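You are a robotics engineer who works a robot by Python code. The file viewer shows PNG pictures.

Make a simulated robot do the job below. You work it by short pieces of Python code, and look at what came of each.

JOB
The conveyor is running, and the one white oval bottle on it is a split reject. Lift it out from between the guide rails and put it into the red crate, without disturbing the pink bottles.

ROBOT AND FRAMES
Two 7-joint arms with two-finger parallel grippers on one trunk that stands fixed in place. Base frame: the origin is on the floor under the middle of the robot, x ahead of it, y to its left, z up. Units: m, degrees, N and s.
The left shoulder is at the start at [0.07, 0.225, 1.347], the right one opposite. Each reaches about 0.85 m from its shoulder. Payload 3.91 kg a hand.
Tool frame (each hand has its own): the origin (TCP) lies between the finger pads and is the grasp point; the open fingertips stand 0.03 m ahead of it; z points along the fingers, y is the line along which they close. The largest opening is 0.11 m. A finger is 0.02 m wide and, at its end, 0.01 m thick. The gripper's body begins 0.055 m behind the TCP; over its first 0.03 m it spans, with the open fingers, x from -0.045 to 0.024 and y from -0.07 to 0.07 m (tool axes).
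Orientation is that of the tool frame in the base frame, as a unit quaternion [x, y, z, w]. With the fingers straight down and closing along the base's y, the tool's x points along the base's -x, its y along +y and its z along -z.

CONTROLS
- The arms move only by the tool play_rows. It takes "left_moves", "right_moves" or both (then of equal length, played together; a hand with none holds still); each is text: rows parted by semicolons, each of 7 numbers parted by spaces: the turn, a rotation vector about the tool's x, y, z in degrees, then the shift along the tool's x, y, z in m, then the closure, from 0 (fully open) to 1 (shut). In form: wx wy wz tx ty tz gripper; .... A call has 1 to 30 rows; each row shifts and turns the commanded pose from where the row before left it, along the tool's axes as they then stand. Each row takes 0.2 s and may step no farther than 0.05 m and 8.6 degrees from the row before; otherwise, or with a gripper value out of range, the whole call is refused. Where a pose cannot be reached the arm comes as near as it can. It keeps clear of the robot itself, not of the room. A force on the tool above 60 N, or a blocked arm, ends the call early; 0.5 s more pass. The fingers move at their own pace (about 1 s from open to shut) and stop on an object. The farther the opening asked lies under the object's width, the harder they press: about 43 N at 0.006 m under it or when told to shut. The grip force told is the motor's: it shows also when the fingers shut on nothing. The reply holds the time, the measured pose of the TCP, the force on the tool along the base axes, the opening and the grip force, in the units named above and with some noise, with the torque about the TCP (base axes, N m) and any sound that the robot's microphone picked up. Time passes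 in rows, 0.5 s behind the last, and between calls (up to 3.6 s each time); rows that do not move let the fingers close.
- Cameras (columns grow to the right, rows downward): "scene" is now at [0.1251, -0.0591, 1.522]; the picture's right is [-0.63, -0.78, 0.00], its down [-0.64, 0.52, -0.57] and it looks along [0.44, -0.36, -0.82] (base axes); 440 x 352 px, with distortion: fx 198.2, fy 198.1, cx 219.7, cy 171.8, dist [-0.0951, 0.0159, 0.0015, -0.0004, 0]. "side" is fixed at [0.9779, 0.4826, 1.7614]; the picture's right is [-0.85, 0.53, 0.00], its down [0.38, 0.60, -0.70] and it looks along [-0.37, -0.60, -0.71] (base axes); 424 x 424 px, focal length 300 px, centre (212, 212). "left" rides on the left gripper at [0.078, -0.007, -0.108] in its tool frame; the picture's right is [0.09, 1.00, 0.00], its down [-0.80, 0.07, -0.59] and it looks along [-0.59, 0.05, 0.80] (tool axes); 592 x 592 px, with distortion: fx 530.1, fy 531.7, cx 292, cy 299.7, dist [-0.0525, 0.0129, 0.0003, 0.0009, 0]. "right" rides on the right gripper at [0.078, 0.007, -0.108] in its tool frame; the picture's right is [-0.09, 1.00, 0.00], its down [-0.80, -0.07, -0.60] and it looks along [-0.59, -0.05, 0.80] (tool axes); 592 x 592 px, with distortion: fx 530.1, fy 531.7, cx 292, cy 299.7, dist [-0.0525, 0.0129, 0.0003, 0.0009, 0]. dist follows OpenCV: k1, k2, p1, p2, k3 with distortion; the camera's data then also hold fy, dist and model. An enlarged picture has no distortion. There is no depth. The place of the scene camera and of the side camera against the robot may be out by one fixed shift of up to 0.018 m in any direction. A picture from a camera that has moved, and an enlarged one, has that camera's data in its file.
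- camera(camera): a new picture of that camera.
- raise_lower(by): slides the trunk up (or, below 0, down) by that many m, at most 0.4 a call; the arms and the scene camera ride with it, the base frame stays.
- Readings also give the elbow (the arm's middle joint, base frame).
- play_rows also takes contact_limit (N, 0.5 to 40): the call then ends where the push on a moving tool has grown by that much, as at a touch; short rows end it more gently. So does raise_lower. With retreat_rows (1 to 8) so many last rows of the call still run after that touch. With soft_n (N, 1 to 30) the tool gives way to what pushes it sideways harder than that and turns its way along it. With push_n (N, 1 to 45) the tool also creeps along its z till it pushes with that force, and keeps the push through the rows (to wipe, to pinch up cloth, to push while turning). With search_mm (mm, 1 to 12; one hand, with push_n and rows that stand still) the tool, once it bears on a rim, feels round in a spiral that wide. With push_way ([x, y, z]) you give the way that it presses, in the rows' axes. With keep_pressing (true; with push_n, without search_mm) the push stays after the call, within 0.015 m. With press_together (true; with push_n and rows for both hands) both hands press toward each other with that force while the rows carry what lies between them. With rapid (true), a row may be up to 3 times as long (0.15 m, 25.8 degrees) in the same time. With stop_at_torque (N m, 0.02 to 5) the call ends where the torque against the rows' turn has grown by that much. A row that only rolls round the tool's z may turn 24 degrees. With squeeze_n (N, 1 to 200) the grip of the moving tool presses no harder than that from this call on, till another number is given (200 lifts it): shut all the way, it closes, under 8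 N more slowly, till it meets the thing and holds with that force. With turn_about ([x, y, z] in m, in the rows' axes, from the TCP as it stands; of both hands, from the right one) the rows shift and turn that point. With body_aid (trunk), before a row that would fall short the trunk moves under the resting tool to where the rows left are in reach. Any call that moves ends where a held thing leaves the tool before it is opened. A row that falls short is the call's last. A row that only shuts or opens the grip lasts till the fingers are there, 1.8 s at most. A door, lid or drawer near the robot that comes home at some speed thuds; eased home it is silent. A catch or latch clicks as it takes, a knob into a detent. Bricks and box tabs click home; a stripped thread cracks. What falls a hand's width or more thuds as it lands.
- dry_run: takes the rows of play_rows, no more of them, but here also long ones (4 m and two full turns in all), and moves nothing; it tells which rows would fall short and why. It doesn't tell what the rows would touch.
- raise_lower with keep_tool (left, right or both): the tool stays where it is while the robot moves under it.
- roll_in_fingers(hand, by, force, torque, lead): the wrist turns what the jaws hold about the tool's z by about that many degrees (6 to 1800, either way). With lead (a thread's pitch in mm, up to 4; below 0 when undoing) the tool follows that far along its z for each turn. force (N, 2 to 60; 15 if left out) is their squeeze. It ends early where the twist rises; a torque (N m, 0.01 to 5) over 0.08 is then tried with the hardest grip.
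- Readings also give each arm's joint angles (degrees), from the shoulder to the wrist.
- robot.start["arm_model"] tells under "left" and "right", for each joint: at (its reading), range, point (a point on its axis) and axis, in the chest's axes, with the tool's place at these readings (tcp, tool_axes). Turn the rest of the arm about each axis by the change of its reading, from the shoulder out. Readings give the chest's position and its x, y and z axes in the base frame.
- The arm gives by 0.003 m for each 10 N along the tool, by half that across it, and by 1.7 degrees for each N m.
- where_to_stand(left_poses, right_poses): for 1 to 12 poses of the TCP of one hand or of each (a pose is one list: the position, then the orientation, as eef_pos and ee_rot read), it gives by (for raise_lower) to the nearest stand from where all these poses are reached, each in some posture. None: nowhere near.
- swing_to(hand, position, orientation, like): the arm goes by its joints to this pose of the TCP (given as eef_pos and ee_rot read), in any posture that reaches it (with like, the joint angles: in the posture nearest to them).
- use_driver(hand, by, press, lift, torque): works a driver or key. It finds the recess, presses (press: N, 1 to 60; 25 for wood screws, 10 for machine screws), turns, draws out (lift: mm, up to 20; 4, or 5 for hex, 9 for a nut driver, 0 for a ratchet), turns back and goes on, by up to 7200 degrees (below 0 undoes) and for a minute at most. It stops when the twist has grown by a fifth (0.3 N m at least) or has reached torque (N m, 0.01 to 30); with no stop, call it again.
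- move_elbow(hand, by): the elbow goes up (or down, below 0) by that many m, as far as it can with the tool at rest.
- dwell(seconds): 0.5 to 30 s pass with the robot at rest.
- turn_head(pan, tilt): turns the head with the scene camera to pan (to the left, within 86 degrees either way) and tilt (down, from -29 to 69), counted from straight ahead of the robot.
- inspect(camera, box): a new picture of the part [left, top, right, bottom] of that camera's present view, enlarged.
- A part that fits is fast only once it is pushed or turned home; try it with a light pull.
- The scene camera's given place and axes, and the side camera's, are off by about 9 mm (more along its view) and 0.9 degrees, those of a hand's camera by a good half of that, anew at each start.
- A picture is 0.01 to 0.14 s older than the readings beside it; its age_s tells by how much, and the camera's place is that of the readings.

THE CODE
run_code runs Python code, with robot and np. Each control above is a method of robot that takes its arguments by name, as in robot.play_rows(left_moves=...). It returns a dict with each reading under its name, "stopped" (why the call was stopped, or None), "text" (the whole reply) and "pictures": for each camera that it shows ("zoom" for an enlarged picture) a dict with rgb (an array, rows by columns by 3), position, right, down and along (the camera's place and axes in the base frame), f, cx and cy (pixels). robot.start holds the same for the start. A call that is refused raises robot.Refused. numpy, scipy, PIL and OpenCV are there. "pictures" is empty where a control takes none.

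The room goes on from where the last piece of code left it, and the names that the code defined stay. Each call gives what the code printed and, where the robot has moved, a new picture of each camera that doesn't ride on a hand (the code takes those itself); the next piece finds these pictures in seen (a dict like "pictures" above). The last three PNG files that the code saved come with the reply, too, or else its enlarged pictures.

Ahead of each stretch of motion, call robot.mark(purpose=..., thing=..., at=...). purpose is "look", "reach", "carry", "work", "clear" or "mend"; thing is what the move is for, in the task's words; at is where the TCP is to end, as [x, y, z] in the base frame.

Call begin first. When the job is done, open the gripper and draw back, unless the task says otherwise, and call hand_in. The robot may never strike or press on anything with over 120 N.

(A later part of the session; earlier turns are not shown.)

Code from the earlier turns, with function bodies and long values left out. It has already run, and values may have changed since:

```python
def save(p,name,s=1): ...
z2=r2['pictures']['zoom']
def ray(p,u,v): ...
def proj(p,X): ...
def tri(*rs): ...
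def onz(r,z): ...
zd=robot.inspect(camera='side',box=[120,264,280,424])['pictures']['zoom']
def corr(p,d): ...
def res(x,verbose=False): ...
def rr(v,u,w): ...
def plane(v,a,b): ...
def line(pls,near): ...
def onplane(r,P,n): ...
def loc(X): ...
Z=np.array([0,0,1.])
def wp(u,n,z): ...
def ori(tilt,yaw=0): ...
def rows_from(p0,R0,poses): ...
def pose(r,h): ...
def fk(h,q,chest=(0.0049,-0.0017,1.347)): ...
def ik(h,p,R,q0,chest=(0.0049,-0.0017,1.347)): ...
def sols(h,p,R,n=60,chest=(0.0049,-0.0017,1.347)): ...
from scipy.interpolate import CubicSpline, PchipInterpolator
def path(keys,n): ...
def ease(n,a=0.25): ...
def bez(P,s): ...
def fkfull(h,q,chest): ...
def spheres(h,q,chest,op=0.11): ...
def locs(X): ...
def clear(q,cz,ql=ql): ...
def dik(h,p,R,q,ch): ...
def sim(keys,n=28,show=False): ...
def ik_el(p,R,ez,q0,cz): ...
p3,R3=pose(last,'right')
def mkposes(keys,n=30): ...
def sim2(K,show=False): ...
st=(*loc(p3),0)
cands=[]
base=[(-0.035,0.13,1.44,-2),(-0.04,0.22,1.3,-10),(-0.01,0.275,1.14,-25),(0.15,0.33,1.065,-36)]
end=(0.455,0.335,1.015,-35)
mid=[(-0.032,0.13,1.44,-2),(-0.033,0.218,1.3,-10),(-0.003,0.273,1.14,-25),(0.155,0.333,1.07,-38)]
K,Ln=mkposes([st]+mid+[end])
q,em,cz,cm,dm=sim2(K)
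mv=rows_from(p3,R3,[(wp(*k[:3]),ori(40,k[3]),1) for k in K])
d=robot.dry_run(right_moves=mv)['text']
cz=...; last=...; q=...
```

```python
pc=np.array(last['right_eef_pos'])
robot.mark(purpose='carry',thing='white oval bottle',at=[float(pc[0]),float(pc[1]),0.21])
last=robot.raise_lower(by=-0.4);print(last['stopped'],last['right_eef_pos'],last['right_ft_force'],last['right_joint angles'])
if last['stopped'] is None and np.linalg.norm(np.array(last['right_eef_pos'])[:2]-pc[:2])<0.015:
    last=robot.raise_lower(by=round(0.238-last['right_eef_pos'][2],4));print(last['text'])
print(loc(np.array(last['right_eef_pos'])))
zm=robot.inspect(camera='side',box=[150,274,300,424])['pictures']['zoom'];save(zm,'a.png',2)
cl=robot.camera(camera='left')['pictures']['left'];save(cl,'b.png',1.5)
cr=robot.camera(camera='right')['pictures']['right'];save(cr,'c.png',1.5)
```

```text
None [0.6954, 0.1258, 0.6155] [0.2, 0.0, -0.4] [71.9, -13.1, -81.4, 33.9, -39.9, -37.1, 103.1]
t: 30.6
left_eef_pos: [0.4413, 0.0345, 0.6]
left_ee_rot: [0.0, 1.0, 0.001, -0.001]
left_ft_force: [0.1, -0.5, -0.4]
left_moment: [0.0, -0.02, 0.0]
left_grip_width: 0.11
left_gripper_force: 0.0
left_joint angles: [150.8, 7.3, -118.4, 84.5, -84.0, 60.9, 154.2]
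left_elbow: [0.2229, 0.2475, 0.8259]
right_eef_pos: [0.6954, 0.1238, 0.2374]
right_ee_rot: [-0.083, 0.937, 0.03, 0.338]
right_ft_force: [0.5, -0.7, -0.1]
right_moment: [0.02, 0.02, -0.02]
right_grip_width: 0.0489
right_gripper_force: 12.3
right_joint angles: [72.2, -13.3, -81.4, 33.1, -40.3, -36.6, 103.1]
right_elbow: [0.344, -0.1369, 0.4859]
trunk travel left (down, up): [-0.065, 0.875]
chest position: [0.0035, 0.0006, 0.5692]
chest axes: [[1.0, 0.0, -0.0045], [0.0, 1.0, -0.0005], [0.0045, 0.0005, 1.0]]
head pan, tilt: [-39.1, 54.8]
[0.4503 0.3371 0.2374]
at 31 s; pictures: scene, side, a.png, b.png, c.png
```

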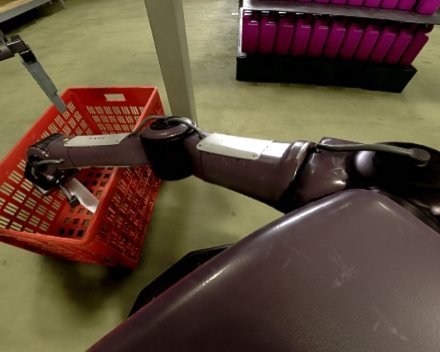

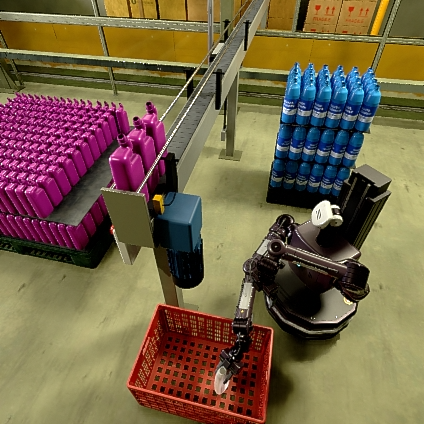

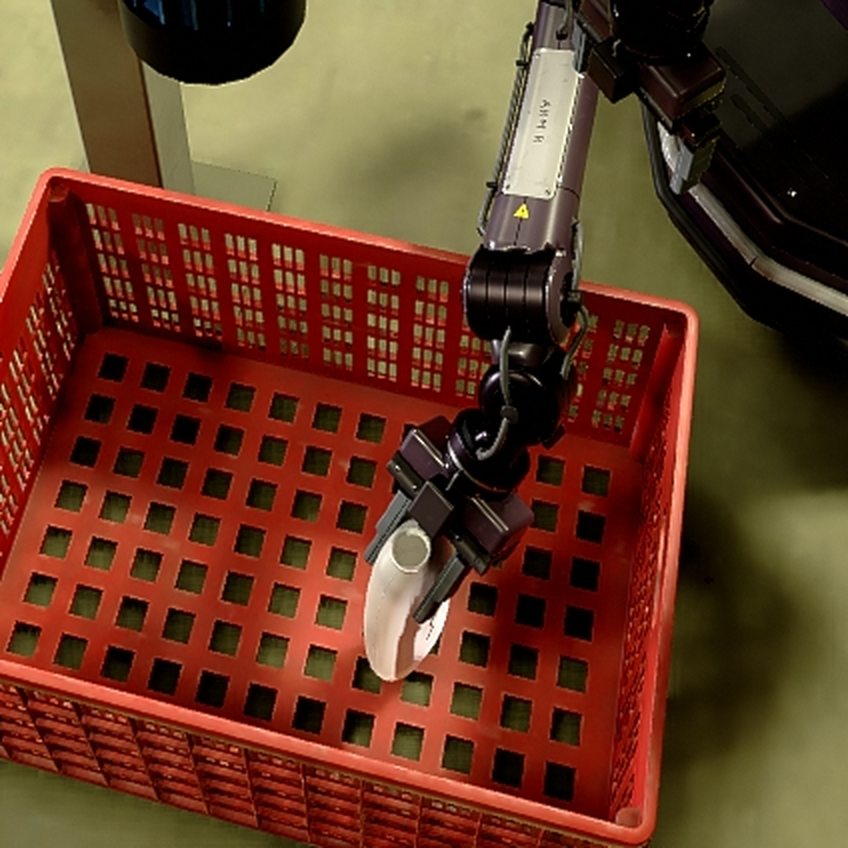

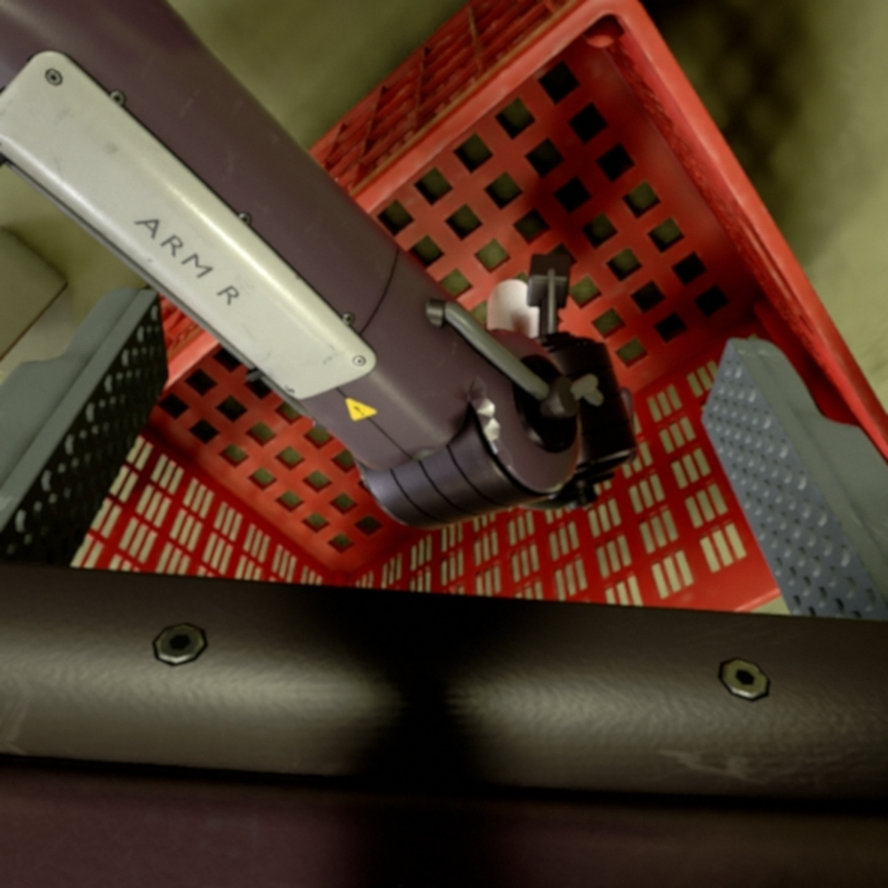

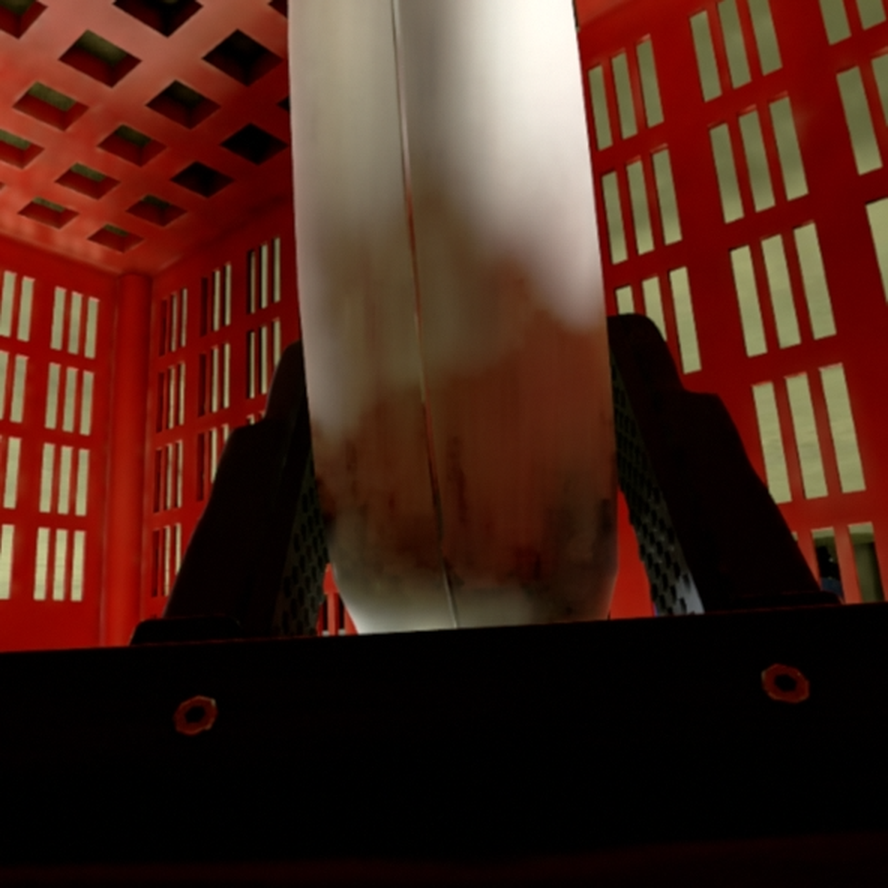

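```python
p4,R4=pose(last,'right')
dz=np.cumsum([0.004,0.005,0.005,0.004]+[0.002]*9)
mv=rows_from(p4,R4,[(p4-d*Z,R4,1) for d in dz])
d=robot.dry_run(right_moves=mv)['text'];print(d)
robot.mark(purpose='carry',thing='white oval bottle',at=[float(p4[0]),float(p4[1]),0.21])
if 'every row' in d:
    last=robot.play_rows(right_moves=mv,contact_limit=3.5)
else:
    last=robot.raise_lower(by=-0.035,contact_limit=3.5)
print(last['text'])
zm=robot.inspect(camera='side',box=[180,324,280,424])['pictures']['zoom'];save(zm,'a.png',2)
zn=robot.inspect(camera='scene',box=[10,120,160,240])['pictures']['zoom'];save(zn,'b.png',2)
cr=robot.camera(camera='right')['pictures']['right'];save(cr,'c.png',1.5)
```

```text
every row is in reach
t: 33.2
left_eef_pos: [0.4413, 0.0345, 0.5997]
left_ee_rot: [0.0, 1.0, 0.001, -0.001]
left_ft_force: [0.4, 0.2, 0.3]
left_moment: [0.01, -0.02, 0.02]
left_grip_width: 0.11
left_gripper_force: 0.1
left_joint angles: [150.8, 7.3, -118.4, 84.5, -84.0, 60.8, 154.3]
left_elbow: [0.2269, 0.2488, 0.8292]
right_eef_pos: [0.6962, 0.1259, 0.2112]
right_ee_rot: [-0.082, 0.936, 0.03, 0.34]
right_ft_force: [-0.5, 0.7, 0.3]
right_moment: [0.06, 0.02, 0.02]
right_grip_width: 0.0489
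right_gripper_force: 12.9
right_joint angles: [69.7, -15.4, -82.8, 28.6, -35.6, -34.9, 100.1]
right_elbow: [0.3369, -0.1262, 0.4747]
right joints allow a turn about the tool's z of: [110.0, -70.0]
trunk travel left (down, up): [-0.065, 0.875]
chest position: [0.0034, 0.0006, 0.5691]
chest axes: [[1.0, 0.0, -0.0043], [0.0, 1.0, -0.0006], [0.0043, 0.0006, 1.0]]
head pan, tilt: [-39.1, 54.8]
stopped in row 11 (right hand): the force on the tool changed by as much as was asked; the commanded pose now lies on the row's line, as far along as the tool got
at 33 s; pictures: scene, side, a.png, b.png, c.png
```

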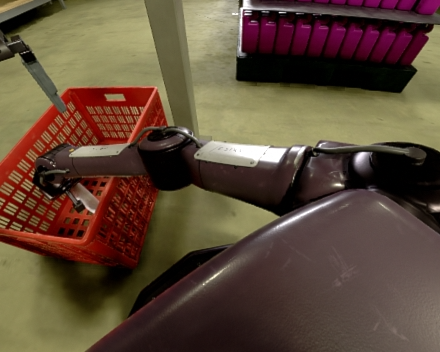

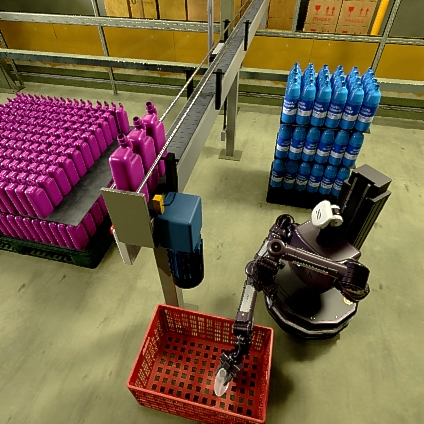

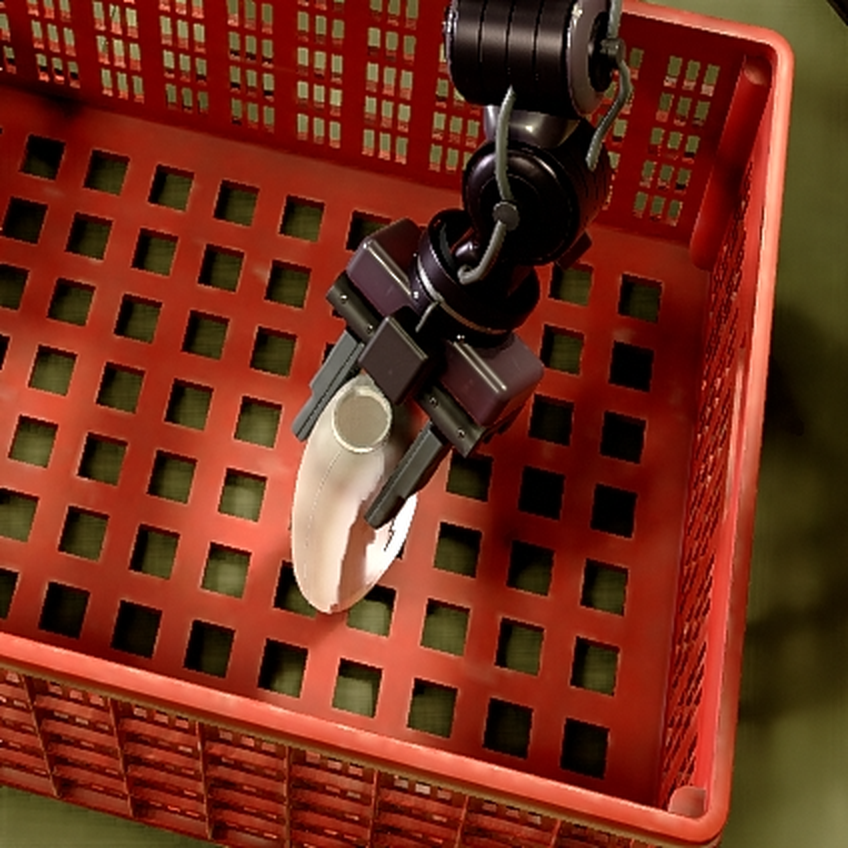

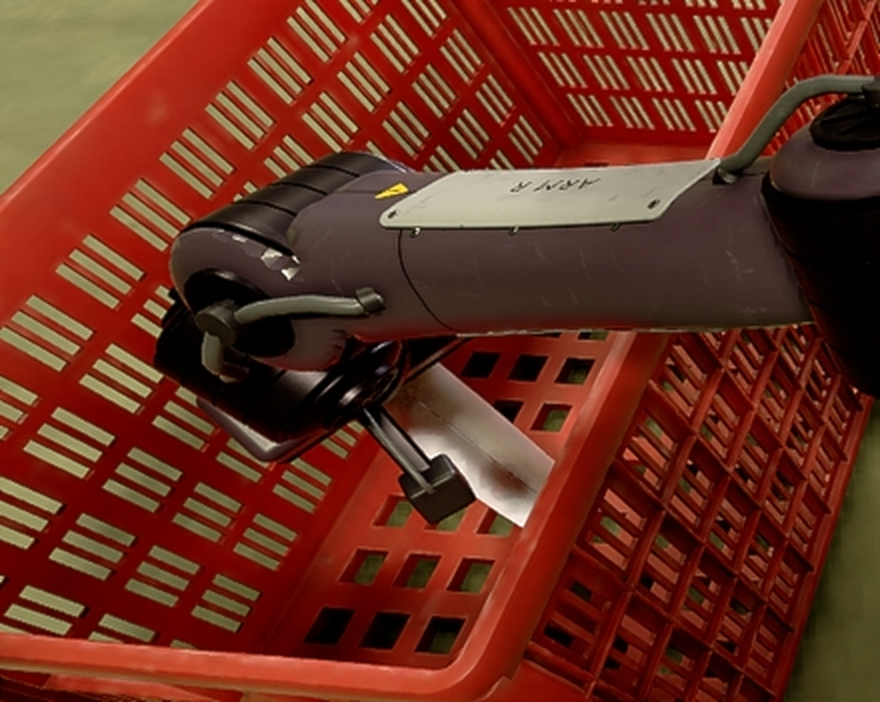

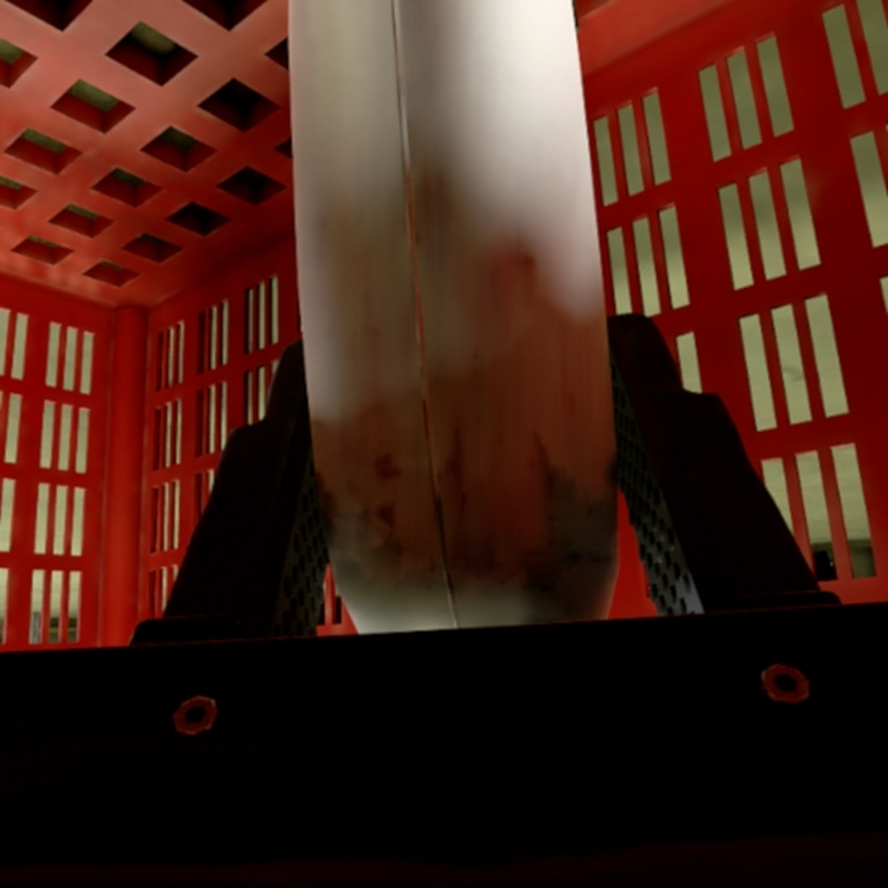

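```python
p5,R5=pose(last,'right')
robot.mark(purpose='clear',thing='white oval bottle',at=[float(p5[0]),float(p5[1]),float(p5[2]+0.25)])
last=robot.play_rows(right_moves='0 0 0 0 0 0 0');print(last['stopped'],last['right_grip_width'],last['right_ft_force'],[l for l in last['text'].split('\n') if 'sound' in l or 'heard' in l])
if last['right_grip_width']>0.085:
    last=robot.raise_lower(by=0.25)
print(last['text'])
zm=robot.inspect(camera='side',box=[120,264,280,424])['pictures']['zoom'];save(np.hstack([zd['rgb'],zm['rgb']]),'a.png',1.8)
zo=robot.inspect(camera='side',box=[90,60,240,210])['pictures']['zoom'];save(np.hstack([z2['rgb'],zo['rgb']]),'b.png',1.8)
zn=robot.inspect(camera='scene',box=[20,120,170,240])['pictures']['zoom'];save(zn,'c.png',2)
```

```text
None 0.1097 [0.3, -0.2, -0.1] []
t: 38.7
left_eef_pos: [0.4415, 0.0359, 0.85]
left_ee_rot: [0.0, 1.0, 0.001, -0.001]
left_ft_force: [-0.7, -0.6, -0.7]
left_moment: [0.01, 0.04, 0.03]
left_grip_width: 0.11
left_gripper_force: 0.1
left_joint angles: [150.7, 7.6, -118.1, 84.9, -83.9, 60.6, 154.6]
left_elbow: [0.2231, 0.2462, 1.0762]
right_eef_pos: [0.6968, 0.1244, 0.4594]
right_ee_rot: [-0.082, 0.937, 0.029, 0.339]
right_ft_force: [0.4, 0.5, 0.1]
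right_moment: [-0.01, -0.01, -0.01]
right_grip_width: 0.1097
right_gripper_force: 0.1
right_joint angles: [69.6, -15.8, -82.7, 27.9, -35.5, -34.7, 99.7]
right_elbow: [0.3361, -0.1258, 0.7221]
trunk travel left (down, up): [-0.315, 0.625]
chest position: [0.0038, 0.0009, 0.8205]
chest axes: [[1.0, 0.0, -0.0045], [0.0, 1.0, -0.0006], [0.0045, 0.0006, 1.0]]
head pan, tilt: [-39.1, 54.8]
at 39 s; pictures: scene, side, a.png, b.png, c.png
```

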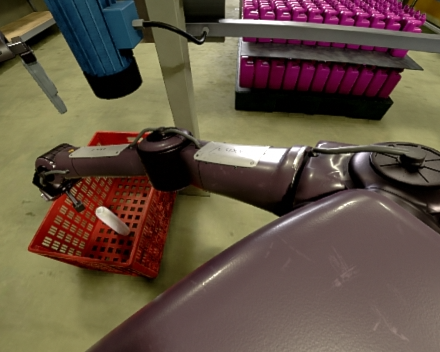

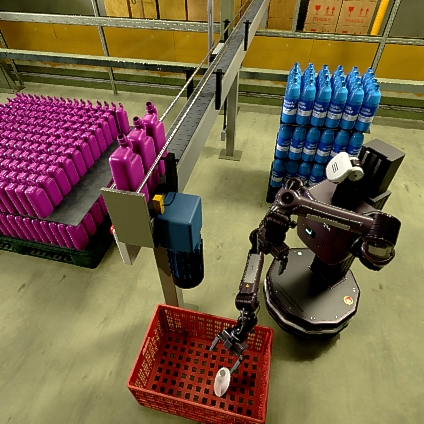

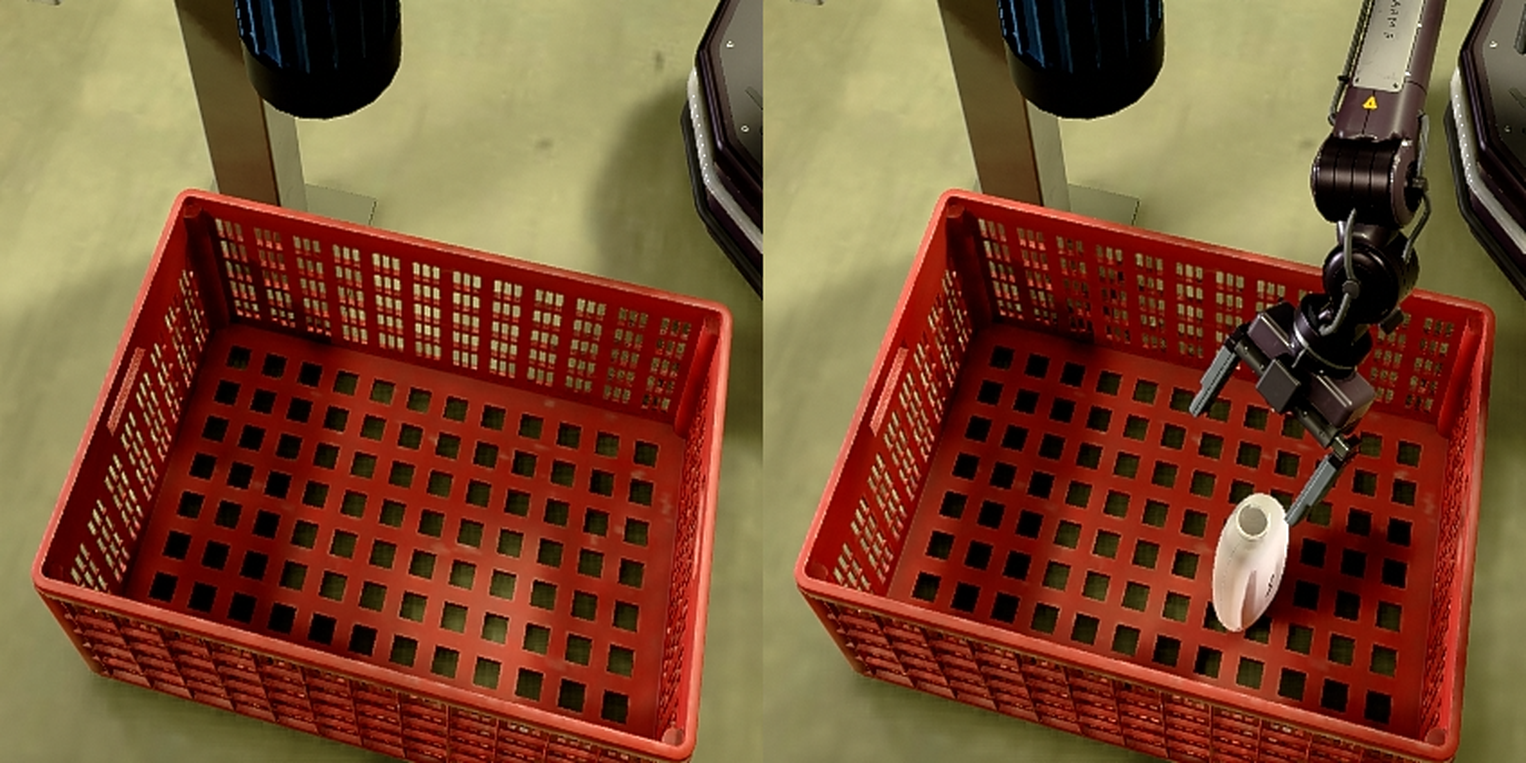

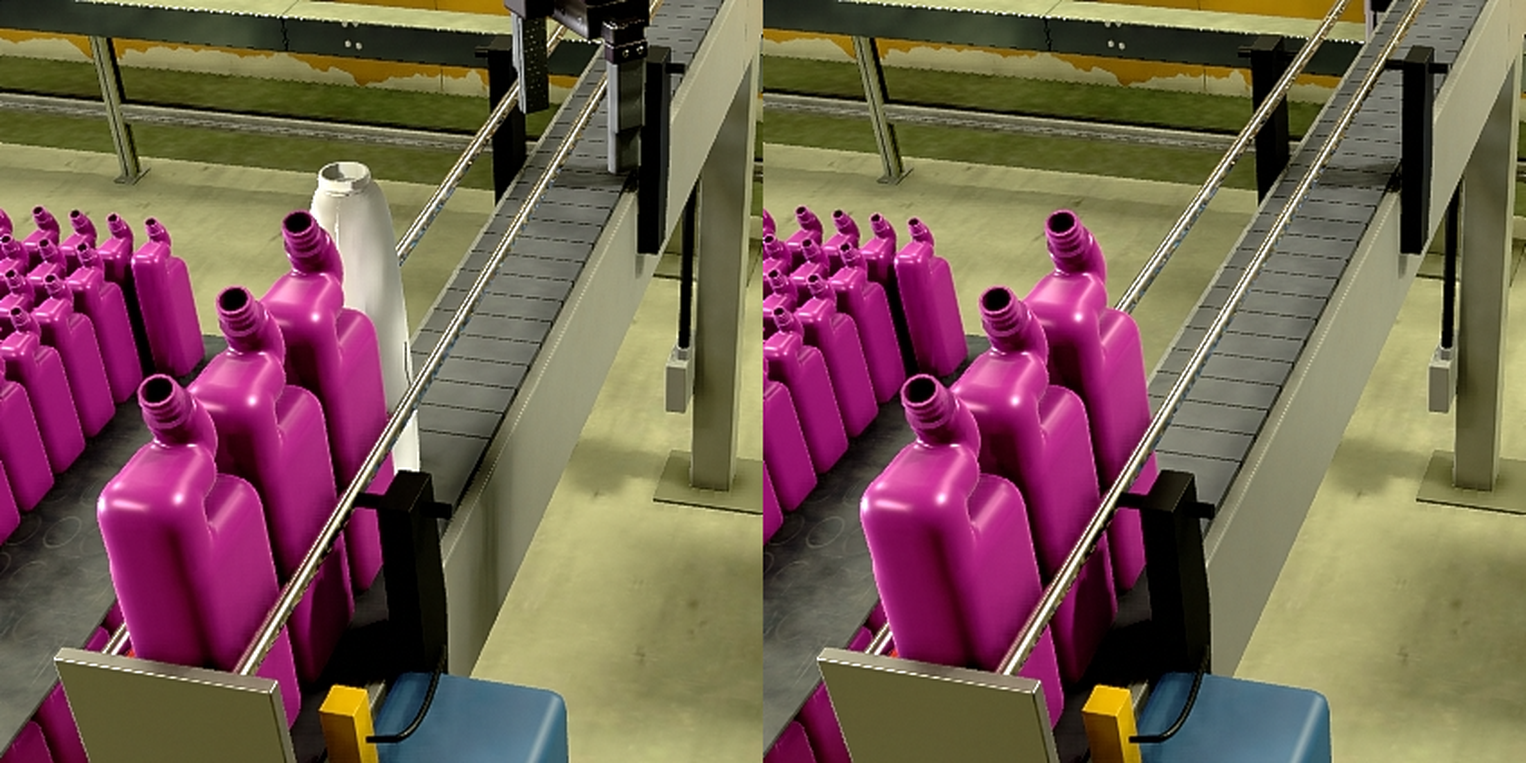

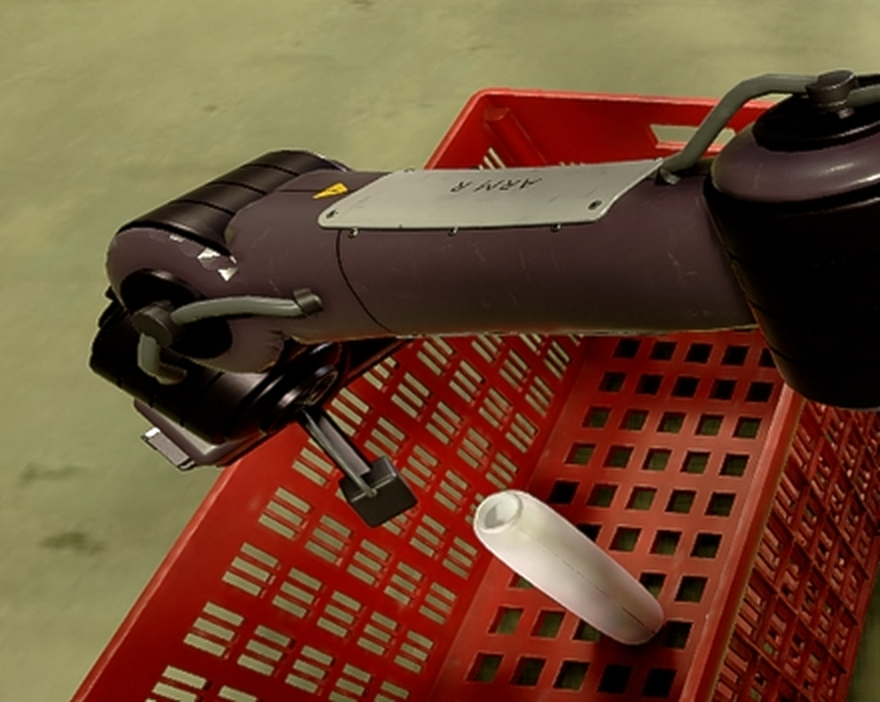

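Request:
hand_in()

```text
Handed in.
```

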